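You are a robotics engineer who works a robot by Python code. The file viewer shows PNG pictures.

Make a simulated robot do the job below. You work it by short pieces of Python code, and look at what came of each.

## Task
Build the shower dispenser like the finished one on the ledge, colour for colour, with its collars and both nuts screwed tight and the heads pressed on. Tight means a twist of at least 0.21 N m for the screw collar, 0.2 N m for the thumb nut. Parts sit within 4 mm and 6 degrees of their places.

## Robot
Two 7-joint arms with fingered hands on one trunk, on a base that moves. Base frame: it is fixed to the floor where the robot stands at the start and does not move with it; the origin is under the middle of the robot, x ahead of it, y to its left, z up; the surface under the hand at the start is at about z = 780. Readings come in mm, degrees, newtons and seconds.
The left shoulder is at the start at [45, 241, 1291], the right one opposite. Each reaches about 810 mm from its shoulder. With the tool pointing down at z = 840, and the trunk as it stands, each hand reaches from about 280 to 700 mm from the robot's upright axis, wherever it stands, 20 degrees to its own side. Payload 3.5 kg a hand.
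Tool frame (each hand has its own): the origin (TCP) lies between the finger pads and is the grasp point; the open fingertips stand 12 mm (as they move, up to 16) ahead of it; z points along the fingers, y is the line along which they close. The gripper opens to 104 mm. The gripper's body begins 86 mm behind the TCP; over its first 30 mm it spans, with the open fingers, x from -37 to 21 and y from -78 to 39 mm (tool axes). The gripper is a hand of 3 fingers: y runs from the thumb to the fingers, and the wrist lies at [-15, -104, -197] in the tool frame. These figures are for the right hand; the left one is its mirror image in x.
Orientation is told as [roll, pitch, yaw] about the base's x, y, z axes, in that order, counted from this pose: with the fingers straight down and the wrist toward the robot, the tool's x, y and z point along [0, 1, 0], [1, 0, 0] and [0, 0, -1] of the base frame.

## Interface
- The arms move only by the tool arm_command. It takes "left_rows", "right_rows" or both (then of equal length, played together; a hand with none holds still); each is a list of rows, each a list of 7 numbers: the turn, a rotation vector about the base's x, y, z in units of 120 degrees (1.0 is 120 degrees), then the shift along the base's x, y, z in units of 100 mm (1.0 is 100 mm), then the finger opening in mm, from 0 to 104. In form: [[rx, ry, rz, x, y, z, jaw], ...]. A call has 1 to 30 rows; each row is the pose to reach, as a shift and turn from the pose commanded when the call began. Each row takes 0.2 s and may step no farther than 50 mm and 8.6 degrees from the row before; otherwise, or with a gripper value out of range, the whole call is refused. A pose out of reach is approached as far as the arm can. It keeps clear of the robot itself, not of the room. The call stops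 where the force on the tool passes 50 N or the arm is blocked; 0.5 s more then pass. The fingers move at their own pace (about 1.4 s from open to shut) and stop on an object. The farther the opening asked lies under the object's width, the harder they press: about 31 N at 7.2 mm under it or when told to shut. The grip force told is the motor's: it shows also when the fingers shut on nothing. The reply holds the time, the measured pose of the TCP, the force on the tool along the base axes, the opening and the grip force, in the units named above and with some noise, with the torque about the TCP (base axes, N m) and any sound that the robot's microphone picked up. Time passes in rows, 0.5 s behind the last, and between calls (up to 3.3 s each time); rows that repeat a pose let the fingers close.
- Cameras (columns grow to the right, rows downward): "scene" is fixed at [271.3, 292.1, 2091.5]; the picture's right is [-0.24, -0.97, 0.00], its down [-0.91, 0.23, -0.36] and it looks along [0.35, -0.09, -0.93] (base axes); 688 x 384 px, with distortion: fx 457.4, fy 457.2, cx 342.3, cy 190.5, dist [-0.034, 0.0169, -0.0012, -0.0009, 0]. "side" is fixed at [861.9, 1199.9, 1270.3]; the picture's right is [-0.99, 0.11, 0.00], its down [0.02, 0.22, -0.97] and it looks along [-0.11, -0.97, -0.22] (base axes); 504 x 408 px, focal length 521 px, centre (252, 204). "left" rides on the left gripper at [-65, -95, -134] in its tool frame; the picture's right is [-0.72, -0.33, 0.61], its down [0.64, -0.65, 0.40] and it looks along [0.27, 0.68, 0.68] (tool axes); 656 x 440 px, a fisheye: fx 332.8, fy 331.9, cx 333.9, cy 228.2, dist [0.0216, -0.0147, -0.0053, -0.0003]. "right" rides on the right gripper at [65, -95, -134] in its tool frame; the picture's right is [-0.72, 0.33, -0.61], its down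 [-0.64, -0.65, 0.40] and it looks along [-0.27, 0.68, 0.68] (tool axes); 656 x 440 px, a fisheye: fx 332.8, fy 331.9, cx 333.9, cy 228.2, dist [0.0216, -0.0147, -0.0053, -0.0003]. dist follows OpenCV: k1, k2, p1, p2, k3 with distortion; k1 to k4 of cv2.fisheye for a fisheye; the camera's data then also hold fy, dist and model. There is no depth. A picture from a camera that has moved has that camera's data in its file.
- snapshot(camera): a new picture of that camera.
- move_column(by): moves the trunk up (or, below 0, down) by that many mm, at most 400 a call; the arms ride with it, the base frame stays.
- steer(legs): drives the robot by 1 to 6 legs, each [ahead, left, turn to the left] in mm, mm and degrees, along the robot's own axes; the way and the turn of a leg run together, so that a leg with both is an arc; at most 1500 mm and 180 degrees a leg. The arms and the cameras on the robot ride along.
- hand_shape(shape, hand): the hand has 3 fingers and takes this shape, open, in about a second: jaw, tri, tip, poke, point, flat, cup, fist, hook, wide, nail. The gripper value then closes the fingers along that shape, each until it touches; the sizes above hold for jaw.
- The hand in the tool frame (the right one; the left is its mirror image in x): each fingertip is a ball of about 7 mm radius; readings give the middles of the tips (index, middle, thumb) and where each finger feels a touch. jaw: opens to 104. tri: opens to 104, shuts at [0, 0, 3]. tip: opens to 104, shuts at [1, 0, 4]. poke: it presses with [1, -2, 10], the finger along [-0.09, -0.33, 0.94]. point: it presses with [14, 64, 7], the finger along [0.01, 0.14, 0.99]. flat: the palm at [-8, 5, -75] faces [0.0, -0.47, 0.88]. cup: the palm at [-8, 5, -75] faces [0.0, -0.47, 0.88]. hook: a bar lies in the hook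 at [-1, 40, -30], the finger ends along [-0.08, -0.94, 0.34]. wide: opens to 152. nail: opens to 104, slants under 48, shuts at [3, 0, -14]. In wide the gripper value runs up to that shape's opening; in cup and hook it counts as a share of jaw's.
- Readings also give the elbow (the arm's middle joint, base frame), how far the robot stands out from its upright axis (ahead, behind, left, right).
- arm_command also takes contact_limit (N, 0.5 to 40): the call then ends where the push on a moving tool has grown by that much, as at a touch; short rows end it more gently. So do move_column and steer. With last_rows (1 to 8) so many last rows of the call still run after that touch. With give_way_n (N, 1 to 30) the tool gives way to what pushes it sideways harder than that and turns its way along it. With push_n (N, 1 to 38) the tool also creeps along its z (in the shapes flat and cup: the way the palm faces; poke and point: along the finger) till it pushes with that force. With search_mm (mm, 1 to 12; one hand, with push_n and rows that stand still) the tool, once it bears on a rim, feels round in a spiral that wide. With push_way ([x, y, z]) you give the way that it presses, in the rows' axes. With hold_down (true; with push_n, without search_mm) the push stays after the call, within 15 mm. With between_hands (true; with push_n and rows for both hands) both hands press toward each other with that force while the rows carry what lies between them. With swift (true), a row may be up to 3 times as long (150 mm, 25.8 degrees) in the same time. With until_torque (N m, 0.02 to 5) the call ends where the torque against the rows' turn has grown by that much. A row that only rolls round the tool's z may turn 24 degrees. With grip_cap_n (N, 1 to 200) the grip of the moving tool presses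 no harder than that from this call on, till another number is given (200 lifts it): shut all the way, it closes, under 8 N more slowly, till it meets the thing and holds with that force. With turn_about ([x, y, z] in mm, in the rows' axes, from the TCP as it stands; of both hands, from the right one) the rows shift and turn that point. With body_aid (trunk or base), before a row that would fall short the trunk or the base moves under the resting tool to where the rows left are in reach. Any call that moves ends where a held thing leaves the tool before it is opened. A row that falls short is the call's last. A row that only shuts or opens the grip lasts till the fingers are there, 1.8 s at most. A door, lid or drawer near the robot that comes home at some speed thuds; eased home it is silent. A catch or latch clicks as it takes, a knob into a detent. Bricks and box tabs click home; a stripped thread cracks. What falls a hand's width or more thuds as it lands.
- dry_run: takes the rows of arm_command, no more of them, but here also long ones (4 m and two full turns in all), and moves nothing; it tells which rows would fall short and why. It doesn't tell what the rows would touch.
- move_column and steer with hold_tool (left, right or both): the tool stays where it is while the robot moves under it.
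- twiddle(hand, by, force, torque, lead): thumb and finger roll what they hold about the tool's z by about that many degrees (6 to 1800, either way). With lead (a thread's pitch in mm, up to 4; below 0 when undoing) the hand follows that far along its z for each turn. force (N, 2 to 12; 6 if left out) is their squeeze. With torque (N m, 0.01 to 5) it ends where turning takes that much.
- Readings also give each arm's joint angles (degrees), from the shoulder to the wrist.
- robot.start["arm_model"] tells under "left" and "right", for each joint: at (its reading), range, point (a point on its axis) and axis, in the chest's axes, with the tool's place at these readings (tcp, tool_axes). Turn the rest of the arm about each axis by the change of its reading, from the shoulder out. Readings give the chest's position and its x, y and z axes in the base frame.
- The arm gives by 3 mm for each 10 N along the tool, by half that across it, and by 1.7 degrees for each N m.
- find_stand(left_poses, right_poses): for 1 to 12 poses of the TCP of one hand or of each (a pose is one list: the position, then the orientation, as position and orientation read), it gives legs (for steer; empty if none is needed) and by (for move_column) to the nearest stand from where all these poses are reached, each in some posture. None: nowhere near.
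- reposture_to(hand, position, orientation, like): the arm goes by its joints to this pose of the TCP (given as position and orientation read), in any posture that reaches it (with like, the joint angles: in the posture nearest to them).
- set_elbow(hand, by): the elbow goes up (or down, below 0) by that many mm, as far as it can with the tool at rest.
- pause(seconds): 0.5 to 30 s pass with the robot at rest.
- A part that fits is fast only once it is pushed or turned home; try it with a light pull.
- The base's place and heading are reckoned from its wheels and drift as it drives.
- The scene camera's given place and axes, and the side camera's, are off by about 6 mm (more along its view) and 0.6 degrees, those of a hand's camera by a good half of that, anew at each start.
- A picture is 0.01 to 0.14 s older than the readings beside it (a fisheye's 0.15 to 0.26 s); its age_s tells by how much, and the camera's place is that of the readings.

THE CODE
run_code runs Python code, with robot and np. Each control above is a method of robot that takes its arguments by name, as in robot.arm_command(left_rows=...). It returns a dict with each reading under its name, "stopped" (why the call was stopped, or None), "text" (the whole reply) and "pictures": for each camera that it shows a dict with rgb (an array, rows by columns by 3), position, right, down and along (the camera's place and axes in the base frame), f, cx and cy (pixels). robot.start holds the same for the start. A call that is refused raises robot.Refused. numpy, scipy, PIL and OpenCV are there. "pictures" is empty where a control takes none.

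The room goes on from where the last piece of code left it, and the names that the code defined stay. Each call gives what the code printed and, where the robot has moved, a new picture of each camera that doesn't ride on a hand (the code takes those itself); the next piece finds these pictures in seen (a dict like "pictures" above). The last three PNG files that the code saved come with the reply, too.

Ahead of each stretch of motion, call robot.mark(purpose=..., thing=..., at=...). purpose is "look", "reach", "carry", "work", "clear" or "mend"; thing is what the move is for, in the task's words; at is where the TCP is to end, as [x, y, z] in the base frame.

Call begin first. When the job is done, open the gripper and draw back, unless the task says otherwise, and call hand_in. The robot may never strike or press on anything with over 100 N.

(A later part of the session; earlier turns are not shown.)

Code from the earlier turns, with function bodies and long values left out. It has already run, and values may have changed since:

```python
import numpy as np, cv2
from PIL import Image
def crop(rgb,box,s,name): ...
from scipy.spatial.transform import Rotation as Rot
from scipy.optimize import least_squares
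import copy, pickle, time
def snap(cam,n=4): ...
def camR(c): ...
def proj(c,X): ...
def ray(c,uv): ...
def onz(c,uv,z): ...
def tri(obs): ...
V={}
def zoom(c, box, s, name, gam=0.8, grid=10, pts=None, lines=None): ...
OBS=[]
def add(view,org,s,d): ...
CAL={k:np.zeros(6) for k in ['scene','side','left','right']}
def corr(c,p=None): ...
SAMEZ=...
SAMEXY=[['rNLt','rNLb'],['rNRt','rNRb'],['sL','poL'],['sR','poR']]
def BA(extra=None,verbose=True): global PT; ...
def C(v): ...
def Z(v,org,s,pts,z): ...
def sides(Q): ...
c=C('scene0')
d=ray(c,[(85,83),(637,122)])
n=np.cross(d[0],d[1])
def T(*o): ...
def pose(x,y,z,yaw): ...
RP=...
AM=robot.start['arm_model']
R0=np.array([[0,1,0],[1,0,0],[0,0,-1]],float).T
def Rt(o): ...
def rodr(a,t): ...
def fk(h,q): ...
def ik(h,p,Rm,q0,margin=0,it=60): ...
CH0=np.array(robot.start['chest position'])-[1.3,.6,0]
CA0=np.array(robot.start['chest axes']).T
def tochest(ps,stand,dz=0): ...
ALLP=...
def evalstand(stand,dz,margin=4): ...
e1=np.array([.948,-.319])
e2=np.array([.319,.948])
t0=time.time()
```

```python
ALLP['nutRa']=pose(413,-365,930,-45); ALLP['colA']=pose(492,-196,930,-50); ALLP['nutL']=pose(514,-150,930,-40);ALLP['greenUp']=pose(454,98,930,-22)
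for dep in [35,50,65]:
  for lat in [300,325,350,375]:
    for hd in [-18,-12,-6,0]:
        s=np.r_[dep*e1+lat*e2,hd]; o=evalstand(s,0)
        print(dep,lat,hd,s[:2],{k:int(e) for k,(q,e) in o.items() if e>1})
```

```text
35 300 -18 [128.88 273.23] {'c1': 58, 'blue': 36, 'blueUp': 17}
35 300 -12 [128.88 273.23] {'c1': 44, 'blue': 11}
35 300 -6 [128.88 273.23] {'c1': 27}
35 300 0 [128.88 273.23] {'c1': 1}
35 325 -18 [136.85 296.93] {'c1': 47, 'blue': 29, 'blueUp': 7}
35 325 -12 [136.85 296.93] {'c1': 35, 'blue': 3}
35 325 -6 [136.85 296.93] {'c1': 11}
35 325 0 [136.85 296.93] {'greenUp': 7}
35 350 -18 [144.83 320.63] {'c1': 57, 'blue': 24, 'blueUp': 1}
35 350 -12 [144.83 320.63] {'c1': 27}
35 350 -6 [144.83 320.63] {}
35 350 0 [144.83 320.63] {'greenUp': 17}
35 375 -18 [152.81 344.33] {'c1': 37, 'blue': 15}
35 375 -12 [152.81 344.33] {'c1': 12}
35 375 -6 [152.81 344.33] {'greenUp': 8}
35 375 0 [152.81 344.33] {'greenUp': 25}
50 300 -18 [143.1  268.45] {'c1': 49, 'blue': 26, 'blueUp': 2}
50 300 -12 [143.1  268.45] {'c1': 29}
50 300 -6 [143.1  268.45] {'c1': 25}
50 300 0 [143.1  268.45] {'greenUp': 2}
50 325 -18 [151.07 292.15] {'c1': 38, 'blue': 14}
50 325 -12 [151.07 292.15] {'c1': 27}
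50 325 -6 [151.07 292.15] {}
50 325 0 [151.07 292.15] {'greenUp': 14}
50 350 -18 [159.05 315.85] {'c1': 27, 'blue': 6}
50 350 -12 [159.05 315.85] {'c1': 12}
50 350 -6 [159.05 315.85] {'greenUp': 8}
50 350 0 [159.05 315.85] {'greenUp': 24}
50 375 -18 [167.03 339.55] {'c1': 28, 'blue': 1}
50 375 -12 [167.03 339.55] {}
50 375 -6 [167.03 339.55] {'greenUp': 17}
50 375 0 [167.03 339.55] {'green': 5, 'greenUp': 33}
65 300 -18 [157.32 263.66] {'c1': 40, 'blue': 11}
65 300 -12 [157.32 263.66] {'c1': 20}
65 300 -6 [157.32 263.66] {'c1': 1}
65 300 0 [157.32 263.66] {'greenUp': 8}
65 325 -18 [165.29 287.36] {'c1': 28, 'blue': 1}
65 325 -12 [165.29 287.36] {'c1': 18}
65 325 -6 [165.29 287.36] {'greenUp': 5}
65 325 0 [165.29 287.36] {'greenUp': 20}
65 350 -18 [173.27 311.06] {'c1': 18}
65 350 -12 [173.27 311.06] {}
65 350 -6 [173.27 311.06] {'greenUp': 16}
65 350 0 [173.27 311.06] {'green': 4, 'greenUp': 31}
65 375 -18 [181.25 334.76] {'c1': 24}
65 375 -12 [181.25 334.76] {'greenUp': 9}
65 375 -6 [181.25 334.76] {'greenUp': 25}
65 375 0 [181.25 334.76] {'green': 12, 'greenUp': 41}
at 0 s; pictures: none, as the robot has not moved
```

```python
from scipy.spatial import ConvexHull
from scipy.ndimage import map_coordinates
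def Rz(a): return Rot.from_euler('z',a,degrees=True).as_matrix()
def rbox(cx,cy,yaw,a,b,z0,z1,r=0.01,rt=0.0):
    # a: size along yaw direction, b: across
    P_=[]
    for z,ins in ([(z0+rt,0),(z0+rt*.3,rt*.3),(z0,rt),(z1-rt,0),(z1-rt*.3,rt*.3),(z1,rt)] if rt>0 else [(z0,0),(z1,0)]):
        for k,(sx,sy) in enumerate([(1,1),(-1,1),(-1,-1),(1,-1)]):
            for t in np.radians(np.linspace(0,90,5 if r>.1 else 1)+90*k):
                rr=max(r-ins,0); P_.append([sx*(a/2-r)+rr*np.cos(t),sy*(b/2-r)+rr*np.sin(t),z])
    return np.array(P_)@Rz(yaw).T+[cx,cy,0]
def circ(c,r,n=40,Rm=None):
    t=np.linspace(0,2*np.pi,n+1); q=np.c_[r*np.cos(t),r*np.sin(t),0*t]
    return (q if Rm is None else q@Rm.T)+np.array(c,float)
def cyl(cx,cy,r,z0,z1): return np.vstack([circ([cx,cy,z0],r)[:-1],circ([cx,cy,z1],r)[:-1]])
def hull_samples(c,Pm,step=1.5):
    # silhouette of a convex point set: (i,j,t) triples
    q=(Pm-c['position'])@camR(c).T; m=q.mean(0); m/=np.linalg.norm(m); a=np.cross(m,[0,1,.01]);a/=np.linalg.norm(a); b=np.cross(m,a)
    h=ConvexHull(np.c_[q@a/(q@m),q@b/(q@m)]).vertices; uv=proj(c,Pm); S=[]; acc=0
    for i,j in zip(h,np.roll(h,-1)):
        l=np.linalg.norm(uv[i]-uv[j]); 
        if l<1e-6: continue
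        for s in np.arange(acc,l,step): S.append((i,j,s/l))
        acc=(acc-l)%step
    return S
def line_samples(c,Pm,step=1.5):
    uv=proj(c,Pm);S=[];acc=step/2
    for i in range(len(Pm)-1):
        l=np.linalg.norm(uv[i]-uv[i+1])
        if l<1e-6: continue
        for s in np.arange(acc,l,step): S.append((i,i+1,s/l))
        acc=(acc-l)%step
    return S
def spos(Pm,S):
    S=np.array(S); i=S[:,0].astype(int);j=S[:,1].astype(int);t=S[:,2:3]; return Pm[i]*(1-t)+Pm[j]*t, Pm[j]-Pm[i]
def prof(c,uv,n,ts):
    q=uv[:,None,:]+n[:,None,:]*ts[None,:,None]
    return np.stack([map_coordinates(c['rgb'][...,k],[q[...,1],q[...,0]],order=1,mode='nearest') for k in range(3)],-1)
def edges(c,Pm,kind,rng,test=None,thr=6):
    S=hull_samples(c,Pm) if kind=='hull' else line_samples(c,Pm)
    if len(S)==0: return None
    X,D=spos(Pm,S); D=D/np.linalg.norm(D,axis=1)[:,None]; uv=proj(c,X); tg=proj(c,X+.05*D)-uv; tg/=np.linalg.norm(tg,axis=1)[:,None]; n=np.c_[tg[:,1],-tg[:,0]]
    cen=proj(c,Pm.mean(0))[0]
    if ((uv-cen)*n).sum()<0: n=-n
    ts=np.arange(-rng-.75,rng+.76,.25); pr=prof(c,uv,n,ts); g=np.linalg.norm(pr[:,6:]-pr[:,:-6],axis=2); tt=ts[3:-3]
    k=g.argmax(1); ok=(k>0)&(k<len(tt)-1)&(g.max(1)>thr)
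    w=np.clip(g-0.7*g.max(1,keepdims=True),0,None)*(np.abs(tt[None]-tt[k][:,None])<1.1); off=(w*tt).sum(1)/np.maximum(w.sum(1),1e-9)
    e=uv+n*off[:,None]; H,W=c['rgb'].shape[:2]; ok&=(e[:,0]>2)&(e[:,0]<W-3)&(e[:,1]>2)&(e[:,1]<H-3)
    if test is not None:
        io=prof(c,e,n,np.array([-1.6,1.6])); ok&=test(io[:,0],io[:,1],X,e)
    if ok.sum()==0: return None
    return np.array(S)[ok],e[ok],n[ok]
def fit(model,p0,views,free=None,rngs=(3,2,1.5),prior=None,verbose=True):
    # model(p)-> list of (points,kind,test)
    p=np.array(p0,float); free=np.arange(len(p)) if free is None else np.array(free); cs=[C(v) if isinstance(v,str) else v for v in views]
    for rng in rngs:
        M=model(p); E=[(c,i,edges(c,m[0],m[1],rng,m[2])) for c in cs for i,m in enumerate(M)]; E=[e for e in E if e[2] is not None]
        def res(x):
            q=p.copy();q[free]=x;M=model(q)
            r=[((proj(c,spos(M[i][0],S)[0])-e)*n).sum(1) for c,i,(S,e,n) in E]
            if prior is not None: r.append(np.atleast_1d(prior(q)))
            return np.concatenate(r)
        s=least_squares(res,p[free],loss='cauchy',f_scale=.4,diff_step=None); p[free]=s.x
    if verbose:
        try: sd=np.sqrt(np.diag(np.linalg.inv(s.jac.T@s.jac)))*.4
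        except Exception: sd=None
        print('fit',p,'n',len(s.fun),'med',np.median(np.abs(s.fun)).round(2),'sd',sd)
    global LASTE; LASTE=E
    return p
def outline(c,m):
    if m[1]=='hull':
        X=spos(m[0],hull_samples(c,m[0],.7))[0]; return np.vstack([X,X[:1]])
    return m[0]
def show(views,M,name,pad=12,size=600,edgepts=False):
    ims=[]
    for v in views:
        c=C(v) if isinstance(v,str) else v; Ls=[outline(c,m) for m in M]; uv=proj(c,np.vstack(Ls)); lo=uv.min(0)-pad;hi=uv.max(0)+pad; ce=(lo+hi)/2; h=(hi-lo).max()/2
        im=zoom(c,(ce[0]-h,ce[1]-h,ce[0]+h,ce[1]+h),size/(2*h),None,lines=Ls); ims.append(cv2.resize(im,(size,size)))
    while len(ims)>2 and len(ims)%2: ims.append(ims[0]*0)
    im=np.hstack(ims) if len(ims)<=2 else np.vstack([np.hstack(ims[:len(ims)//2]),np.hstack(ims[len(ims)//2:])])
    Image.fromarray(im).save(name)
def iscol(col):
    def f(a):
        r,g,b=a[:,0],a[:,1],a[:,2]
        if col=='blue': return (b>1.35*r+3)
        if col=='green': return (g>1.25*r+2)&(g>1.2*b)
        if col=='orange': return (r>1.55*g+2)
    return lambda i,o,X,e: f(i)&~f(o)
ZT=784.7
def bottle(col):
    def m(p):
        cx,cy,yaw,a,b,zs,r,rn=p
        return [(rbox(cx,cy,yaw,a,b,ZT,zs,r,min(r,2.5)),'hull',iscol(col)),(circ([cx,cy,918.75],rn),'line',iscol(col))]
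    return m
BT={}
for col,yaw,vs in [('blue',50,['scene0','side0','left0','right0']),('orange',68,['scene0','side0','left0']),('green',-21.6,['scene0','side0','left0'])]:
    BT[col]=fit(bottle(col),[PT[col][0],PT[col][1],yaw,41,47,905,3,11.5],vs,prior=lambda q:(q[6]-3)*.5)
    show(vs,bottle(col)(BT[col]),col+'.png',size=500)
```

```text
fit [737.5  139.52  52.51  39.7   46.16 903.     2.28  12.39] n 363 med 0.17 sd [0.1  0.09 0.44 0.55 0.3  0.28 0.58 0.29]
fit [538.11 228.86  67.34  40.57  47.15 902.62   3.33   7.26] n 243 med 0.19 sd [0.13 0.11 0.38 0.33 0.25 0.26 0.48 1.09]
fit [453.98  97.96 -21.76  41.49  47.11 902.33   5.44   8.47] n 154 med 0.13 sd [0.16 0.09 0.38 0.32 0.31 0.44 0.54 1.66]
at 0 s; pictures: blue.png, orange.png, green.png
```

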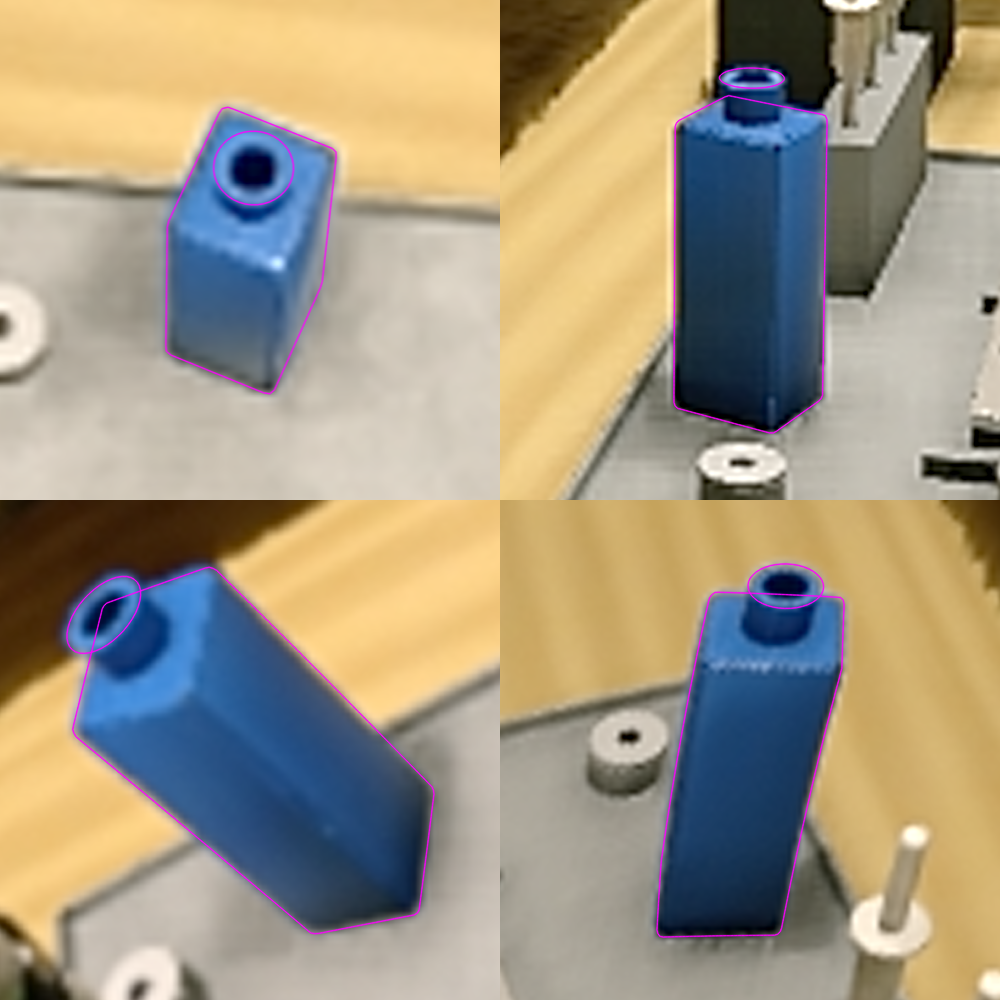

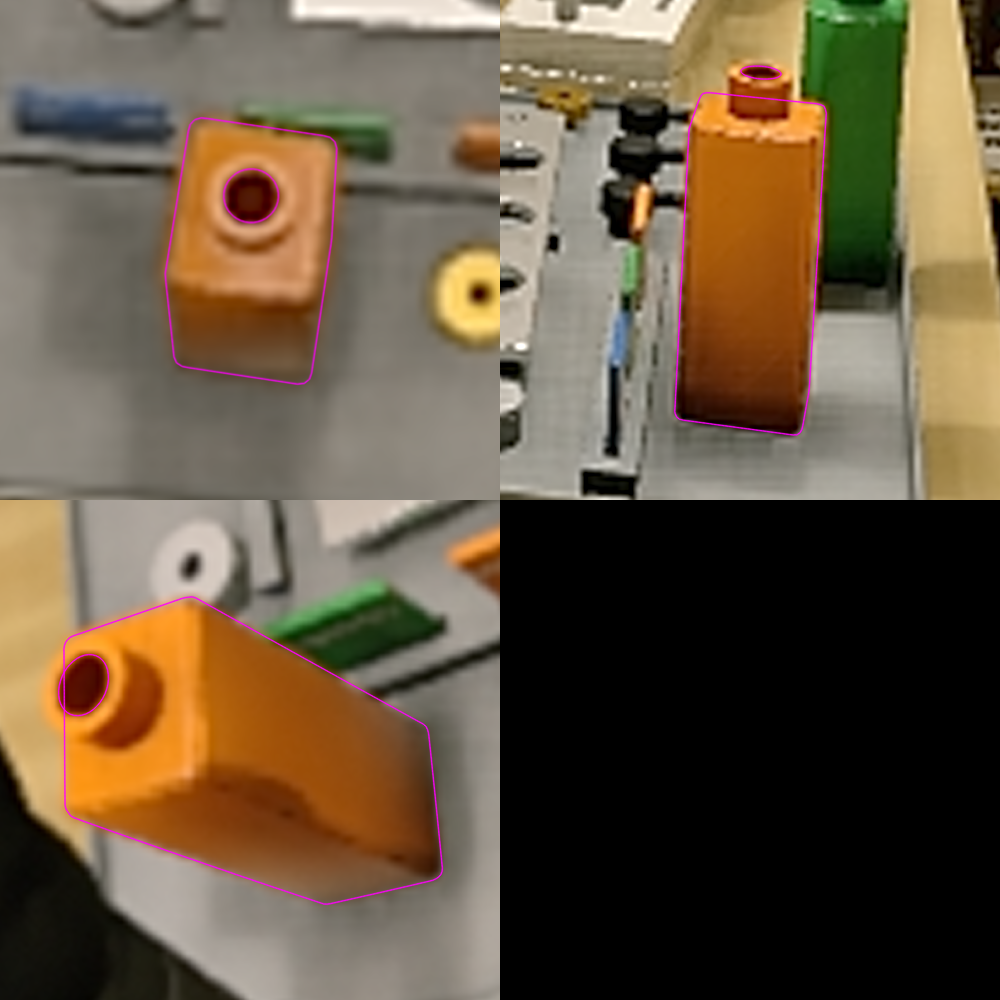

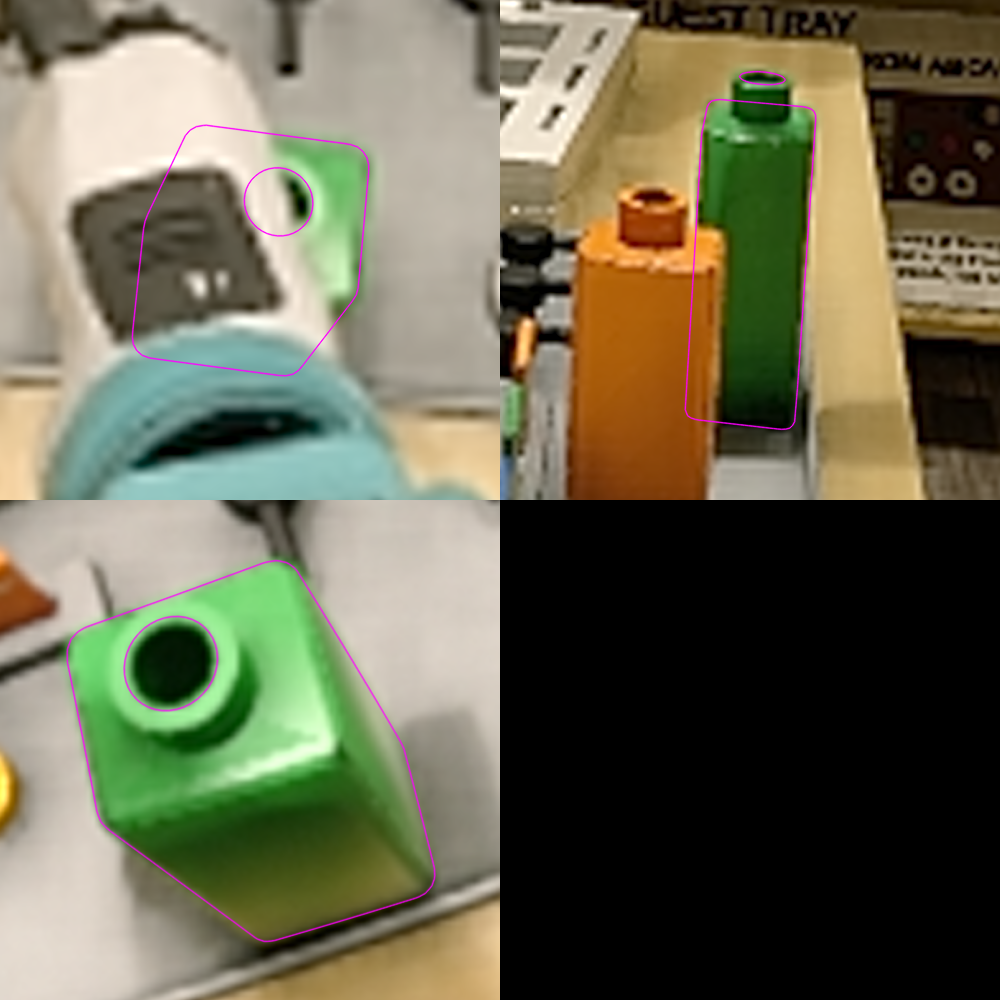

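```python
def label(col):
    f=iscol(col)
    def m(p):
        cx,cy,yaw,t,w,z1,tilt=p
        B=rbox(0,0,0,t,w,795-z1,0)@Rot.from_euler('y',tilt,degrees=True).as_matrix().T@Rz(yaw).T+[cx,cy,z1]
        return [(B,'hull',lambda i,o,X,e:f(i,o,X,e)&(X[:,2]>797))]
    return m
LB={}
for col,c0,vs in [('orange',(554.2,139),['scene0','side0','left0','right0']),('green',(575.5,200.5),['scene0','side0','left0','right0']),('blue',(596,261.5),['scene0','side0','right0'])]:
    LB[col]=fit(label(col),[c0[0],c0[1],-18.5,4,44,831,0],vs,rngs=(2,1.5,1.5),prior=lambda q:[(q[3]-3.5)*2,(q[4]-44.5)*.5,(q[2]+18.5)*.5,q[6]*.3])
    if col!='blue': show(vs,label(col)(LB[col]),col+'.png',size=500)
def basem(p):
    cx,cy,yaw,zt,pitch,pa,pb,sx,sa,sb,bx,ba,bb,pd=p
    W=lambda q:np.array(q,float)@Rz(yaw).T+[cx,cy,zt]
    rect=lambda x,y,a,b:W([[x+a/2,y+b/2,0],[x+a/2,y-b/2,0],[x-a/2,y-b/2,0],[x-a/2,y+b/2,0],[x+a/2,y+b/2,0]])
    M=[(rect(bx,0,ba,bb),'line',None)]
    for k in (1,0,-1): M+=[(rect(0,k*pitch,pa,pb),'line',None),(rect(sx,k*pitch,sa,sb),'line',None)]
    for k in (1,-1):
        q=W([0,k*pd,0]); M+=[(cyl(q[0],q[1],6,zt,911.4),'hull',None)]
    return M
BS=fit(basem,[463.6,-257.3,-25.1,813.9,68.2,43.5,50,-42,5.6,47.5,-11.5,90,270,119],['right0','left0'],rngs=(1.2,1,1))
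show(['right0','scene0'],basem(BS),'base.png',size=800)
```

```text
fit [555.06 139.77 -18.73   3.54  43.7  832.12   0.13] n 77 med 0.09 sd [0.28 0.19 0.43 0.2  0.39 0.47 0.75]
fit [575.29 201.87 -19.81   5.32  44.55 831.36   0.31] n 47 med 0.15 sd [0.37 0.48 0.76 0.7  0.71 0.67 1.04]
fit [596.62 262.39 -18.44   3.4   44.25 831.07  -0.38] n 31 med 0.2 sd [0.47 1.04 0.69 0.26 0.85 1.09 1.36]
fit [ 463.39 -257.06  -25.23  814.09   68.16   43.91   50.29  -41.81    6.08   47.08  -10.98   90.11  270.38  119.28] n 1120 med 0.12 sd [0.04 0.05 0.02 0.1  0.06 0.1  0.11 0.07 0.12 0.33 0.06 0.07 0.16 0.08]
at 0 s; pictures: orange.png, green.png, base.png
```

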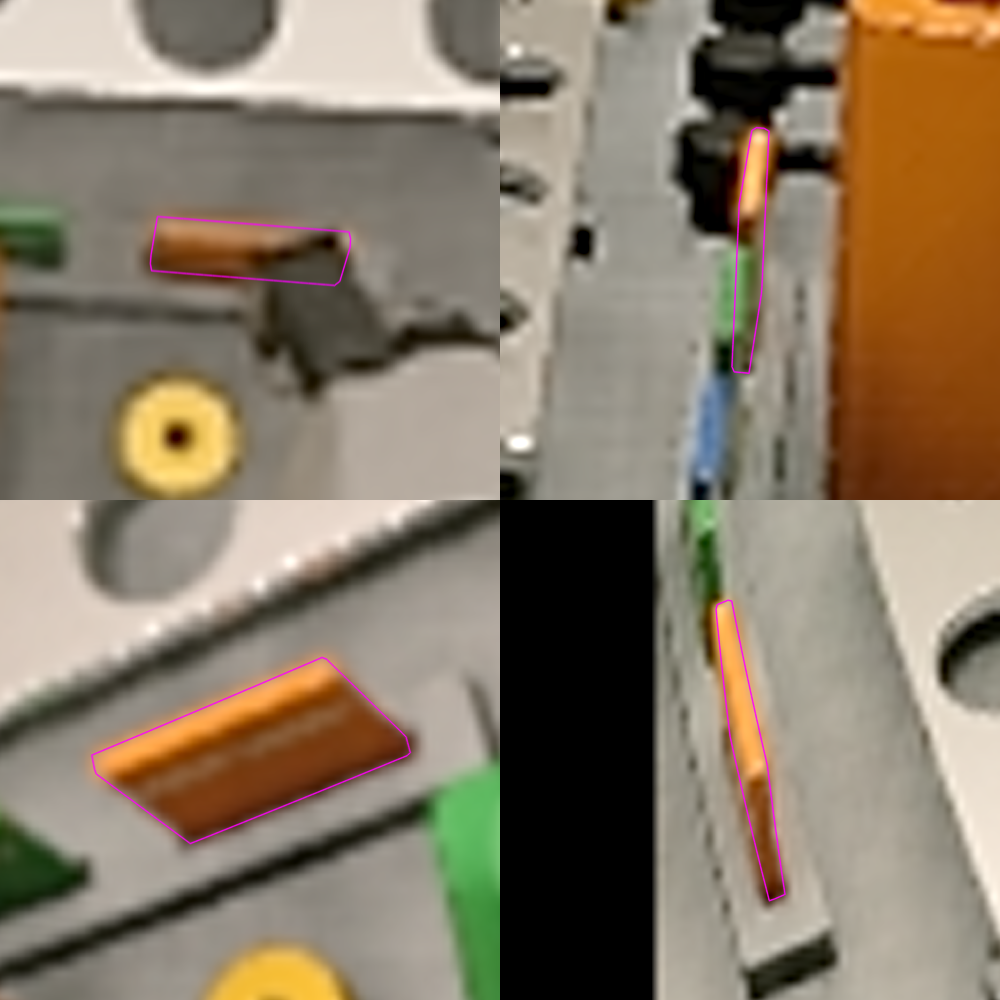

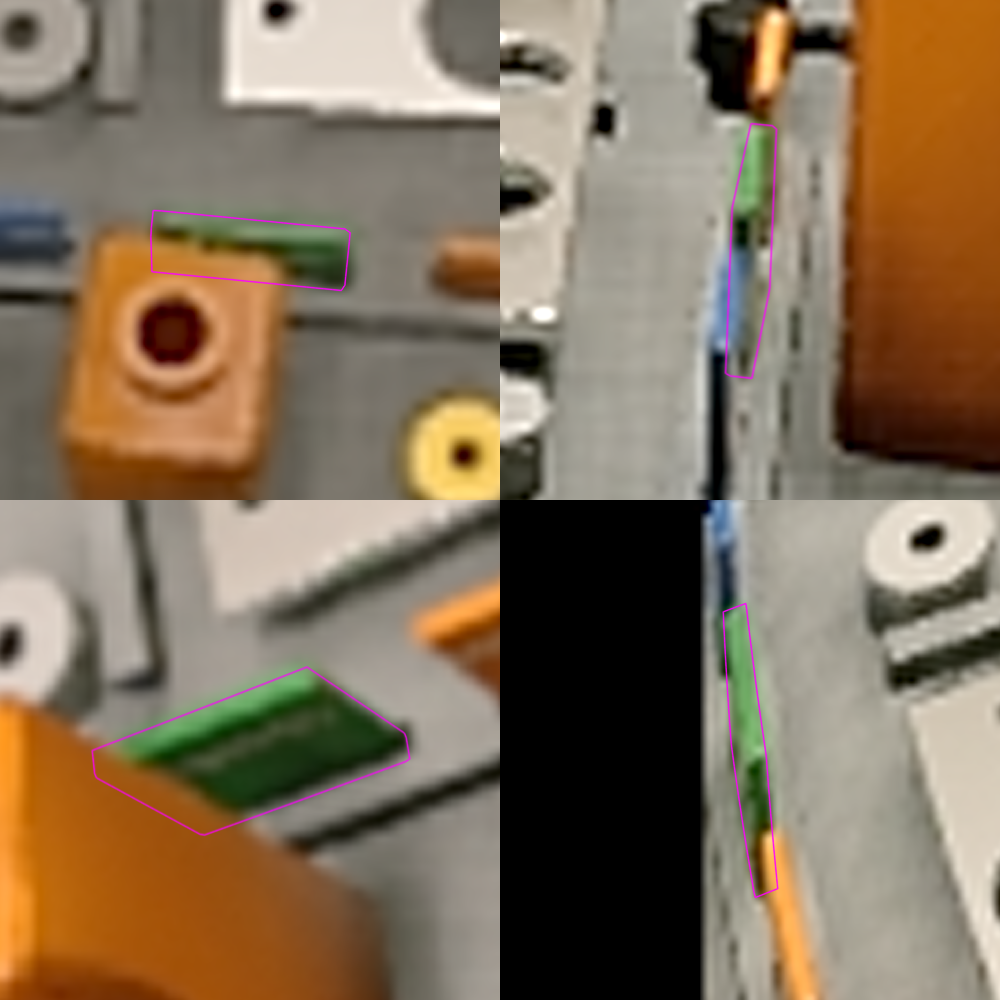

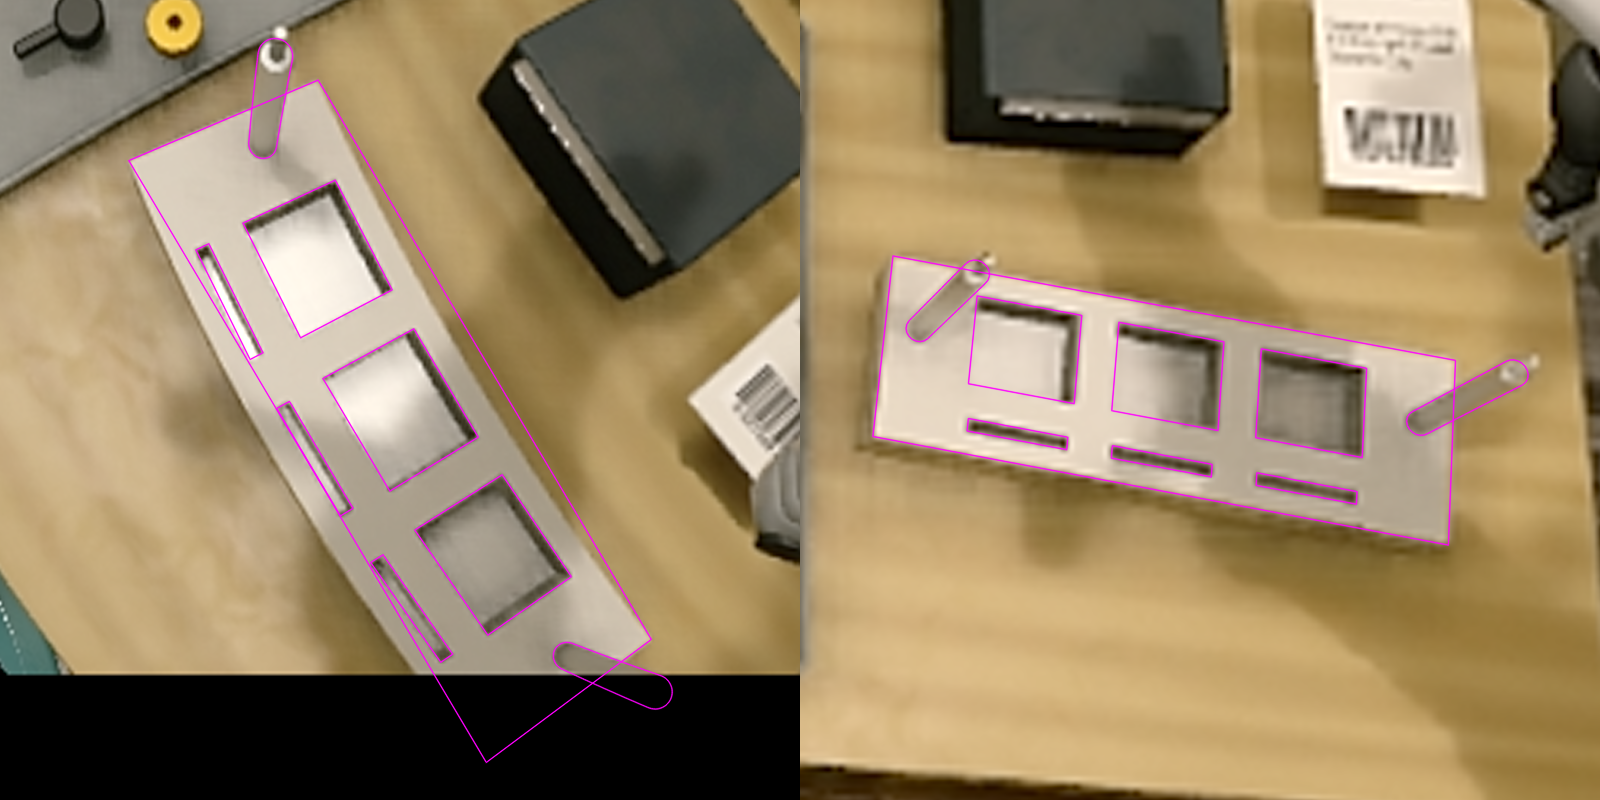

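```python
def outline(c,m):
    if m[1]=='hull':
        X=spos(m[0],hull_samples(c,m[0],.7))[0]; return np.vstack([X,X[:1]])
    return spos(m[0],line_samples(c,m[0],.5))[0]
ST=robot.start
def brief(r,h='right'):
    global ST; ST=r
    print('t',r['time'],'stop',r['stopped'],'| pos',r[h+'_position'],'ori',r[h+'_orientation'],'F',r[h+'_force'],'M',r[h+'_moment'],'gap',r[h+'_finger_gap'],'grip',r[h+'_gripper_force'])
robot.mark(purpose='reach',thing='orange label',at=[619,-38,1115])
r=robot.steer(legs=[[139,306,-6]]); print(r['text']); ST=r
for k in ['scene','side','left','right']: V[k+'1']=snap(k,6)
zoom(V['right1'],(0,0,656,440),2,'a.png'); zoom(V['left1'],(0,0,656,440),2,'b.png')
print({k:V[k+'1']['position'] for k in ['scene','side','left','right']})
```

```text
time: 2.6
left_position: [588.7, 399.5, 1049.1]
left_orientation: [0.0, 0.0, -6.1]
left_force: [0.7, 0.7, 0.0]
left_moment: [-0.01, 0.0, 0.02]
left_finger_gap: 103.5
left_gripper_force: 0.1
left_shape: jaw
left_fingertips: [[-6.7, 58.1, 2.5], [11.6, 59.0, 4.4], [-0.3, -59.6, 1.6]]
left_joint angles: [21.8, -8.0, -12.4, 132.7, -12.7, -114.8, 4.0]
left_elbow: [334.8, 464.3, 1016.3]
right_position: [615.6, -45.1, 1114.8]
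right_orientation: [0.1, -0.1, -6.0]
right_force: [-0.3, 0.1, -0.9]
right_moment: [0.0, 0.01, 0.0]
right_finger_gap: 103.6
right_gripper_force: 0.1
right_shape: jaw
right_fingertips: [[5.9, 58.0, 4.0], [-11.1, 58.7, 4.2], [0.3, -58.3, 1.7]]
right_joint angles: [42.0, 29.2, -8.3, 116.7, 31.2, -110.2, 20.7]
right_elbow: [340.8, -114.8, 1099.2]
trunk travel left (down, up): [-386.0, 368.0]
robot x, y, heading: [150.3, 293.8, -6.4]
stands out: [573.0, 240.0, 300.0, 454.0]
chest position: [177.0, 289.8, 1292.8]
chest axes: [[0.9921, -0.1052, -0.0689], [0.1054, 0.9944, -0.0003], [0.0685, -0.007, 0.9976]]
{'scene': array([ 271.3,  292.1, 2091.5]), 'side': array([ 861.9, 1199.9, 1270.3]), 'left': array([ 488.8,  346.2, 1183.2]), 'right': array([ 527.7,   28.3, 1249.7])}
at 3 s; pictures: scene, side, a.png, b.png
```

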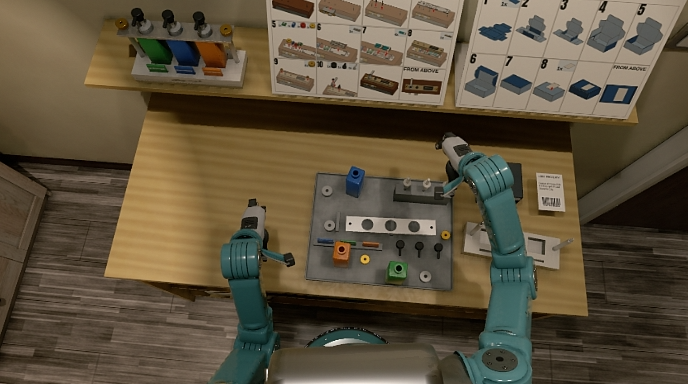

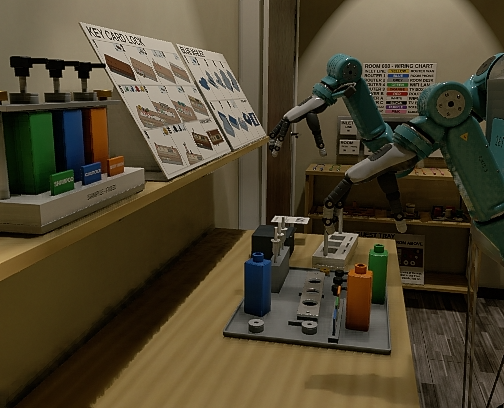

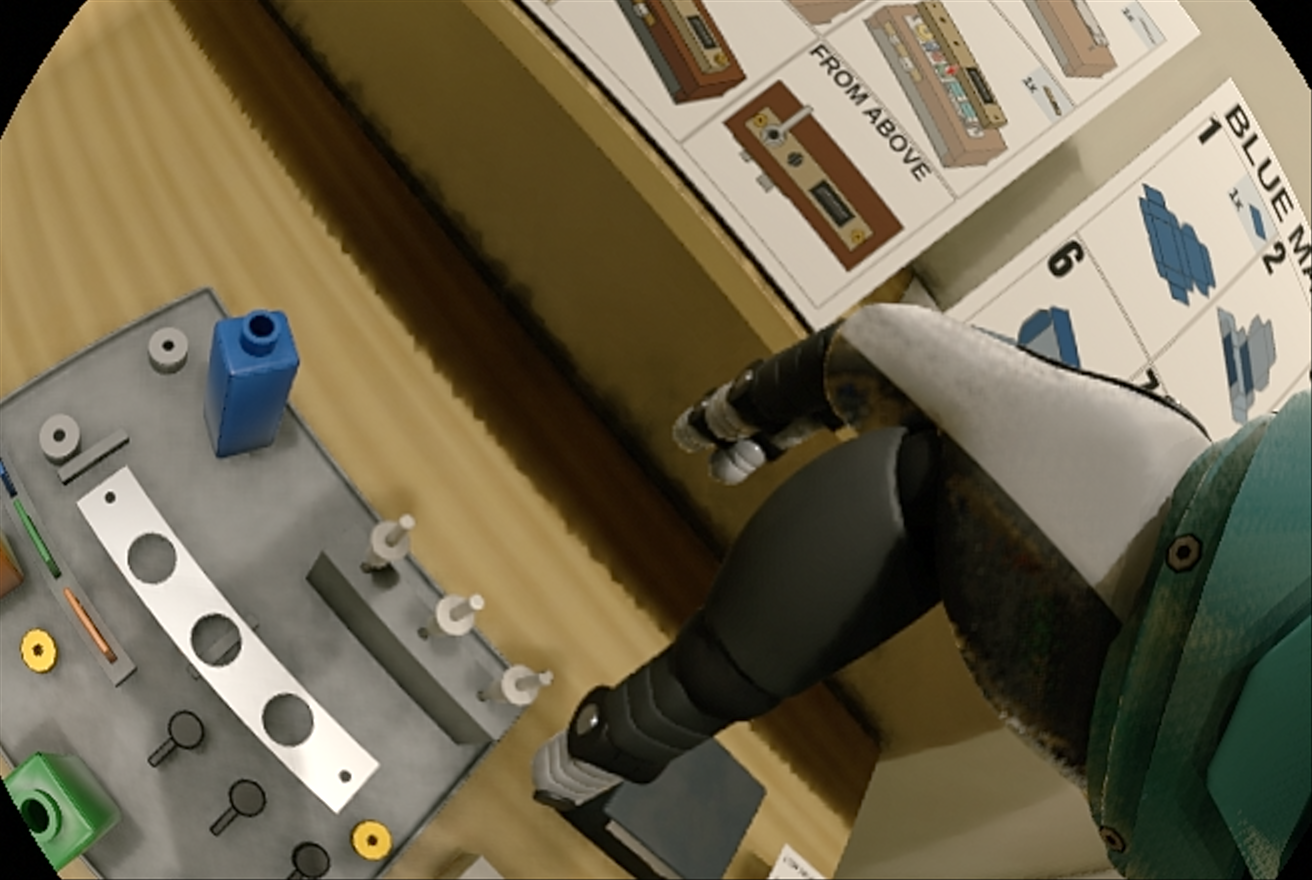

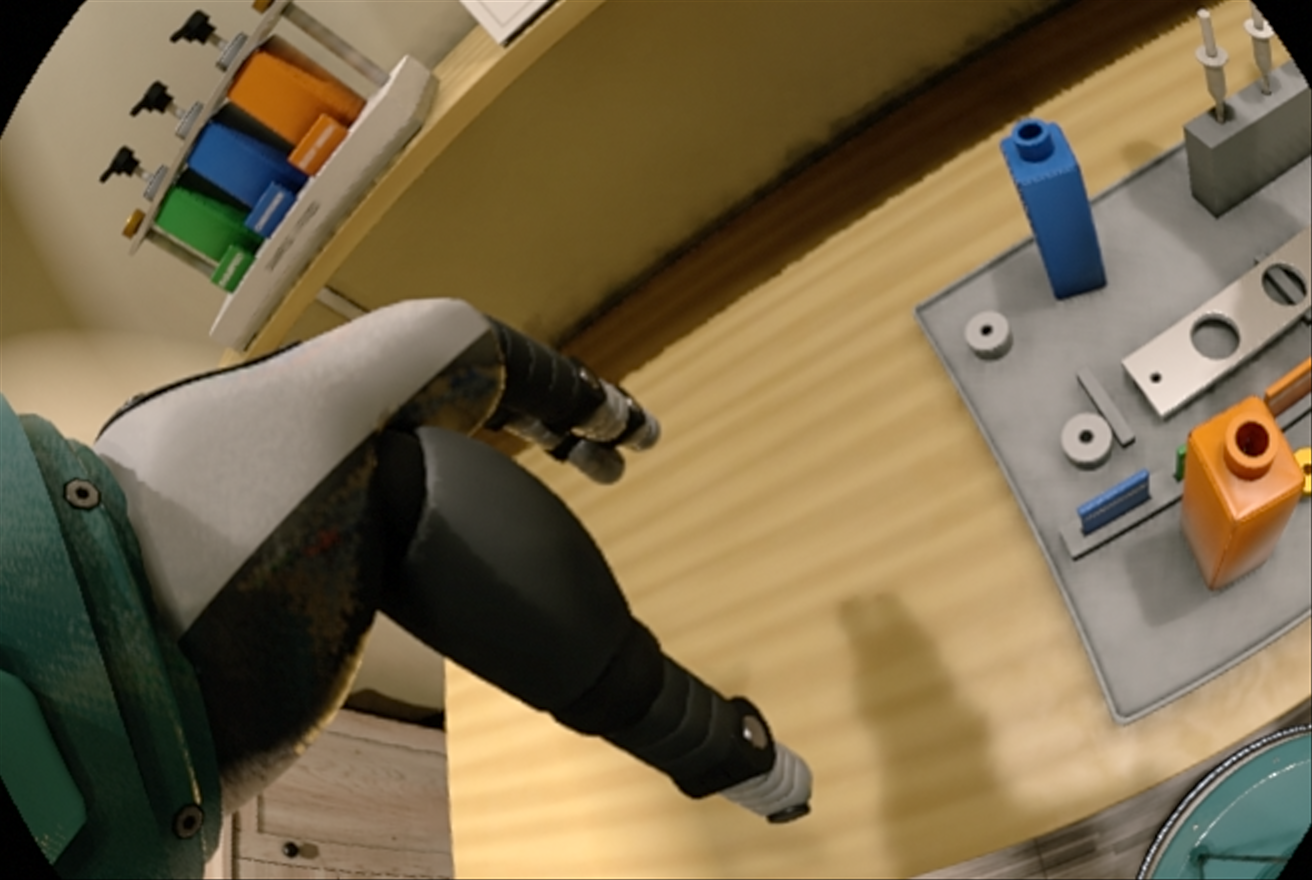

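```python
EP=np.zeros(3)
def corr(c,p=None,ep=None):
    p=CAL[c['name']] if p is None else p; ep=EP if ep is None else ep
    R0_=camR(c); d=dict(c); pos=c['position']+R0_.T@p[:3]
    Rn=Rot.from_rotvec(np.radians(p[3:6])).as_matrix()@R0_
    if c.get('old',False) or c['name'] in('scene','side'):
        Q=Rz(ep[2]); o=np.array([550,0,0]); pos=Q@(pos-o)+o+[ep[0],ep[1],0]; Rn=Rn@Q.T
    d['position']=pos; d['right'],d['down'],d['along']=Rn; return d
V['left0']['old']=True;V['right0']['old']=True
def marks(v,names,name,box=None,s=3):
    c=C(v); box=box or (0,0,656,440); im=zoom(c,box,s,None,pts=np.array([PT[n] for n in names]))
    Image.fromarray(im).save(name)
marks('right1',list(PT),'a.png',(0,130,300,440),4)
marks('left1',list(PT),'b.png',(430,0,656,300),4)
```

```text
at 3 s; pictures: a.png, b.png
```

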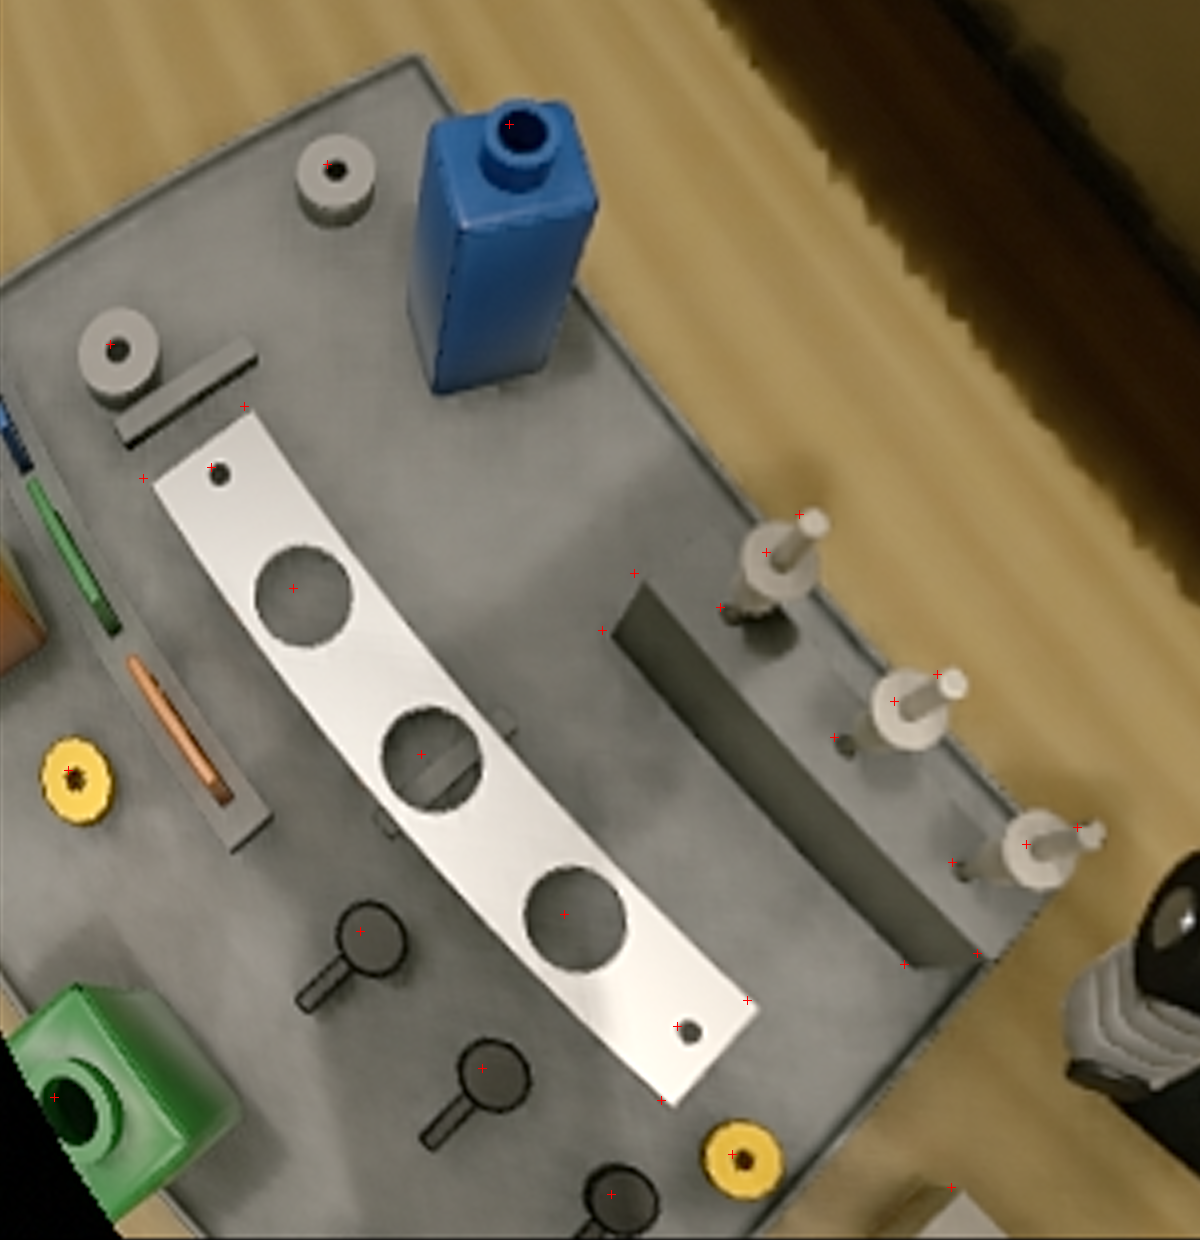

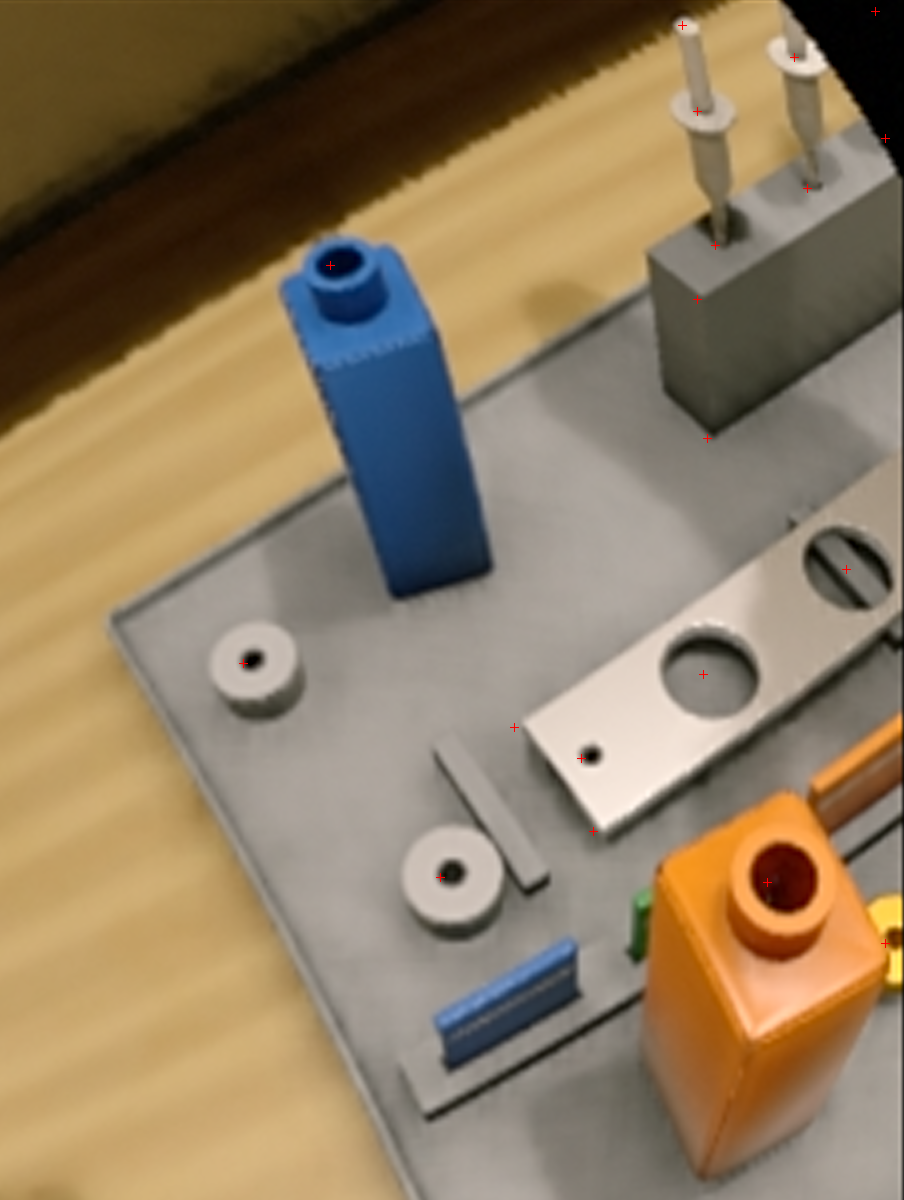

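```python
add('right1',(0,130),4,dict(c1=(336,170),c2=(118,350),blue=(524,130),plL=(219,473),plR=(690,1031),ph1=(303,596),ph2=(432,759),ph3=(575,919),pFL=(252,410),pNL=(152,484),pFR=(760,1008),pNR=(673,1108),n1=(75,779),n2=(743,1160),h1=(372,938),h2=(494,1074),h3=(622,1199),pt1=(813,523),pt2=(952,683),pt3=(1091,833),pf1=(779,561),pf2=(908,710),pf3=(1039,850),rNLt=(644,581),rNLb=(610,635),rNRb=(915,969),rh2=(846,745)))
add('left1',(430,0),4,dict(c1=(253,660),c2=(452,873),blue=(342,262),orange=(785,877),plL=(591,755),ph1=(710,671),ph2=(849,567),pFL=(523,724),pNL=(605,832),pt1=(687,26),pf1=(703,111),rNLb=(713,436),rNLt=(703,297)))
add('scene0',(300,155),8,{})
VN={}  # small free pose error per hand view
def BA(extra=None,verbose=True,vs=(.3,.06)):
    global PT,EP
    names=sorted({k for _,k,_ in OBS}); names=[n for n in names if len({v for v,k,_ in OBS if k==n})>=2]
    X0=np.array([tri([(corr(V[v]),uv) for v,k,uv in OBS if k==n])[0] for n in names]); ix={n:i for i,n in enumerate(names)}
    cams=list(CAL); views=sorted({v for v,k,_ in OBS if k in ix}); hv=[v for v in views if V[v]['name'] in('left','right')]; o=27+6*len(hv)
    by={v:([ix[k] for vv,k,_ in OBS if vv==v and k in ix],np.array([uv for vv,k,uv in OBS if vv==v and k in ix])) for v in views}
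    def res(x,split=False):
        C_=x[:24].reshape(4,6); ep=x[24:27]; dv=x[27:o].reshape(-1,6); X=x[o:].reshape(-1,3); r=[]; D={}
        for v in views:
            p=C_[cams.index(V[v]['name'])]+(dv[hv.index(v)] if v in hv else 0)
            c=corr(V[v],p,ep); e=proj(c,X[by[v][0]])-by[v][1]; D[v]=e; r.append(e.ravel()/0.3)
        for i,k in enumerate(cams):
            s=(5,.5) if k in('scene','side') else (2.2,.25)
            r.append(C_[i,:3]/s[0]); r.append(C_[i,3:]/s[1])
        r.append(ep/[10,10,1]); r.append((dv/np.repeat(vs,3)).ravel())
        for g in SAMEZ:
            z=X[[ix[n] for n in g if n in ix],2]
            if len(z)>1: r.append((z-z.mean())/.15)
        for a,b in SAMEXY:
            if a in ix and b in ix: r.append((X[ix[a],:2]-X[ix[b],:2])/.15)
        if extra: r.append(np.atleast_1d(extra({n:X[ix[n]] for n in names})))
        return D if split else np.concatenate(r)
    s=least_squares(res,np.r_[np.concatenate([CAL[k] for k in cams]),EP,np.zeros(6*len(hv)),X0.ravel()],loss='soft_l1',f_scale=2,max_nfev=25)
    for i,k in enumerate(cams): CAL[k]=s.x[6*i:6*i+6]
    EP=s.x[24:27]
    for i,v in enumerate(hv): VN[v]=s.x[27+6*i:33+6*i]
    PT={n:s.x[o:].reshape(-1,3)[ix[n]] for n in names}
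    if verbose:
        for v,e in res(s.x,True).items(): print(v,len(e),'rms',np.sqrt((e**2).mean(0)),'worst',names[by[v][0][np.argmax(np.abs(e).max(1))]],np.abs(e).max().round(2),VN.get(v,''))
        print(CAL,'EP',EP); print('sd right',np.sqrt(np.diag(np.linalg.inv(s.jac.T@s.jac)))[18:27])
def C(v): return corr(V[v],CAL[V[v]['name']]+VN.get(v,0))
PT0=dict(PT)
BA()
for n in ['c1','c2','c3','blue','green','orange','n1','n2','sL','sR','bFL','rNLb','pt1','pt2','pt3']: print(n,PT[n],PT[n]-PT0[n])
```

```text
left0 39 rms [0.25 0.24] worst rNRt 0.6 [0.12 0.23 0.05 0.06 0.02 0.  ]
left1 13 rms [0.2  0.24] worst pNL 0.73 [-0.09 -0.22 -0.04 -0.05 -0.02  0.  ]
right0 45 rms [0.16 0.19] worst rNRb 0.61 [ 0.24 -0.12 -0.06  0.   -0.04 -0.09]
right1 27 rms [0.19 0.17] worst blue 0.6 [-0.22  0.11  0.01  0.    0.05  0.07]
scene0 50 rms [0.21 0.14] worst rNLt 0.63 
side0 27 rms [0.23 0.24] worst pf3 0.79 
{'scene': array([ 2.54, -4.62,  6.01,  0.78,  0.13,  0.04]), 'side': array([-2.12,  3.43, -2.58, -0.26,  0.21,  0.5 ]), 'left': array([1.49, 0.51, 0.58, 0.19, 0.08, 0.1 ]), 'right': array([ 0.78, -0.74, -3.43,  0.07,  0.09, -0.25])} EP [-0.95 -4.17  0.11]
sd right [1.68 1.72 1.86 0.12 0.12 0.12 0.97 1.12 0.09]
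c1 [747.87 217.86 799.49] [-1.44 -4.74 -0.25]
c2 [640.73 235.33 799.49] [-1.42 -4.81 -0.25]
c3 [430.61   7.25 799.49] [-0.96 -4.96 -0.25]
blue [735.99 135.03 918.67] [-1.12 -4.63 -0.09]
green [452.52  93.3  918.62] [-1.05 -4.69 -0.1 ]
orange [536.66 223.98 918.66] [-1.82 -4.66 -0.09]
n1 [519.23 160.15 798.62] [-1.71 -4.82  0.26]
n2 [531.04 -85.48 798.59] [-0.94 -4.72  0.23]
sL [ 513.51 -154.29  930.39] [-0.66 -4.7   0.08]
sR [ 413.05 -369.92  930.38] [-0.13 -4.9   0.08]
bFL [ 550.56 -154.33  813.97] [-0.7  -4.72  0.09]
rNLb [672.06  31.09 784.76] [-1.19 -4.33  0.07]
pt1 [677.96   2.25 940.98] [-0.82 -4.24 -0.35]
pt2 [660.89 -49.15 940.5 ] [-1.   -4.47 -0.03]
pt3 [643.53 -99.99 940.76] [-0.43 -4.31 -0.46]
at 3 s; pictures: none, as the robot has not moved
```

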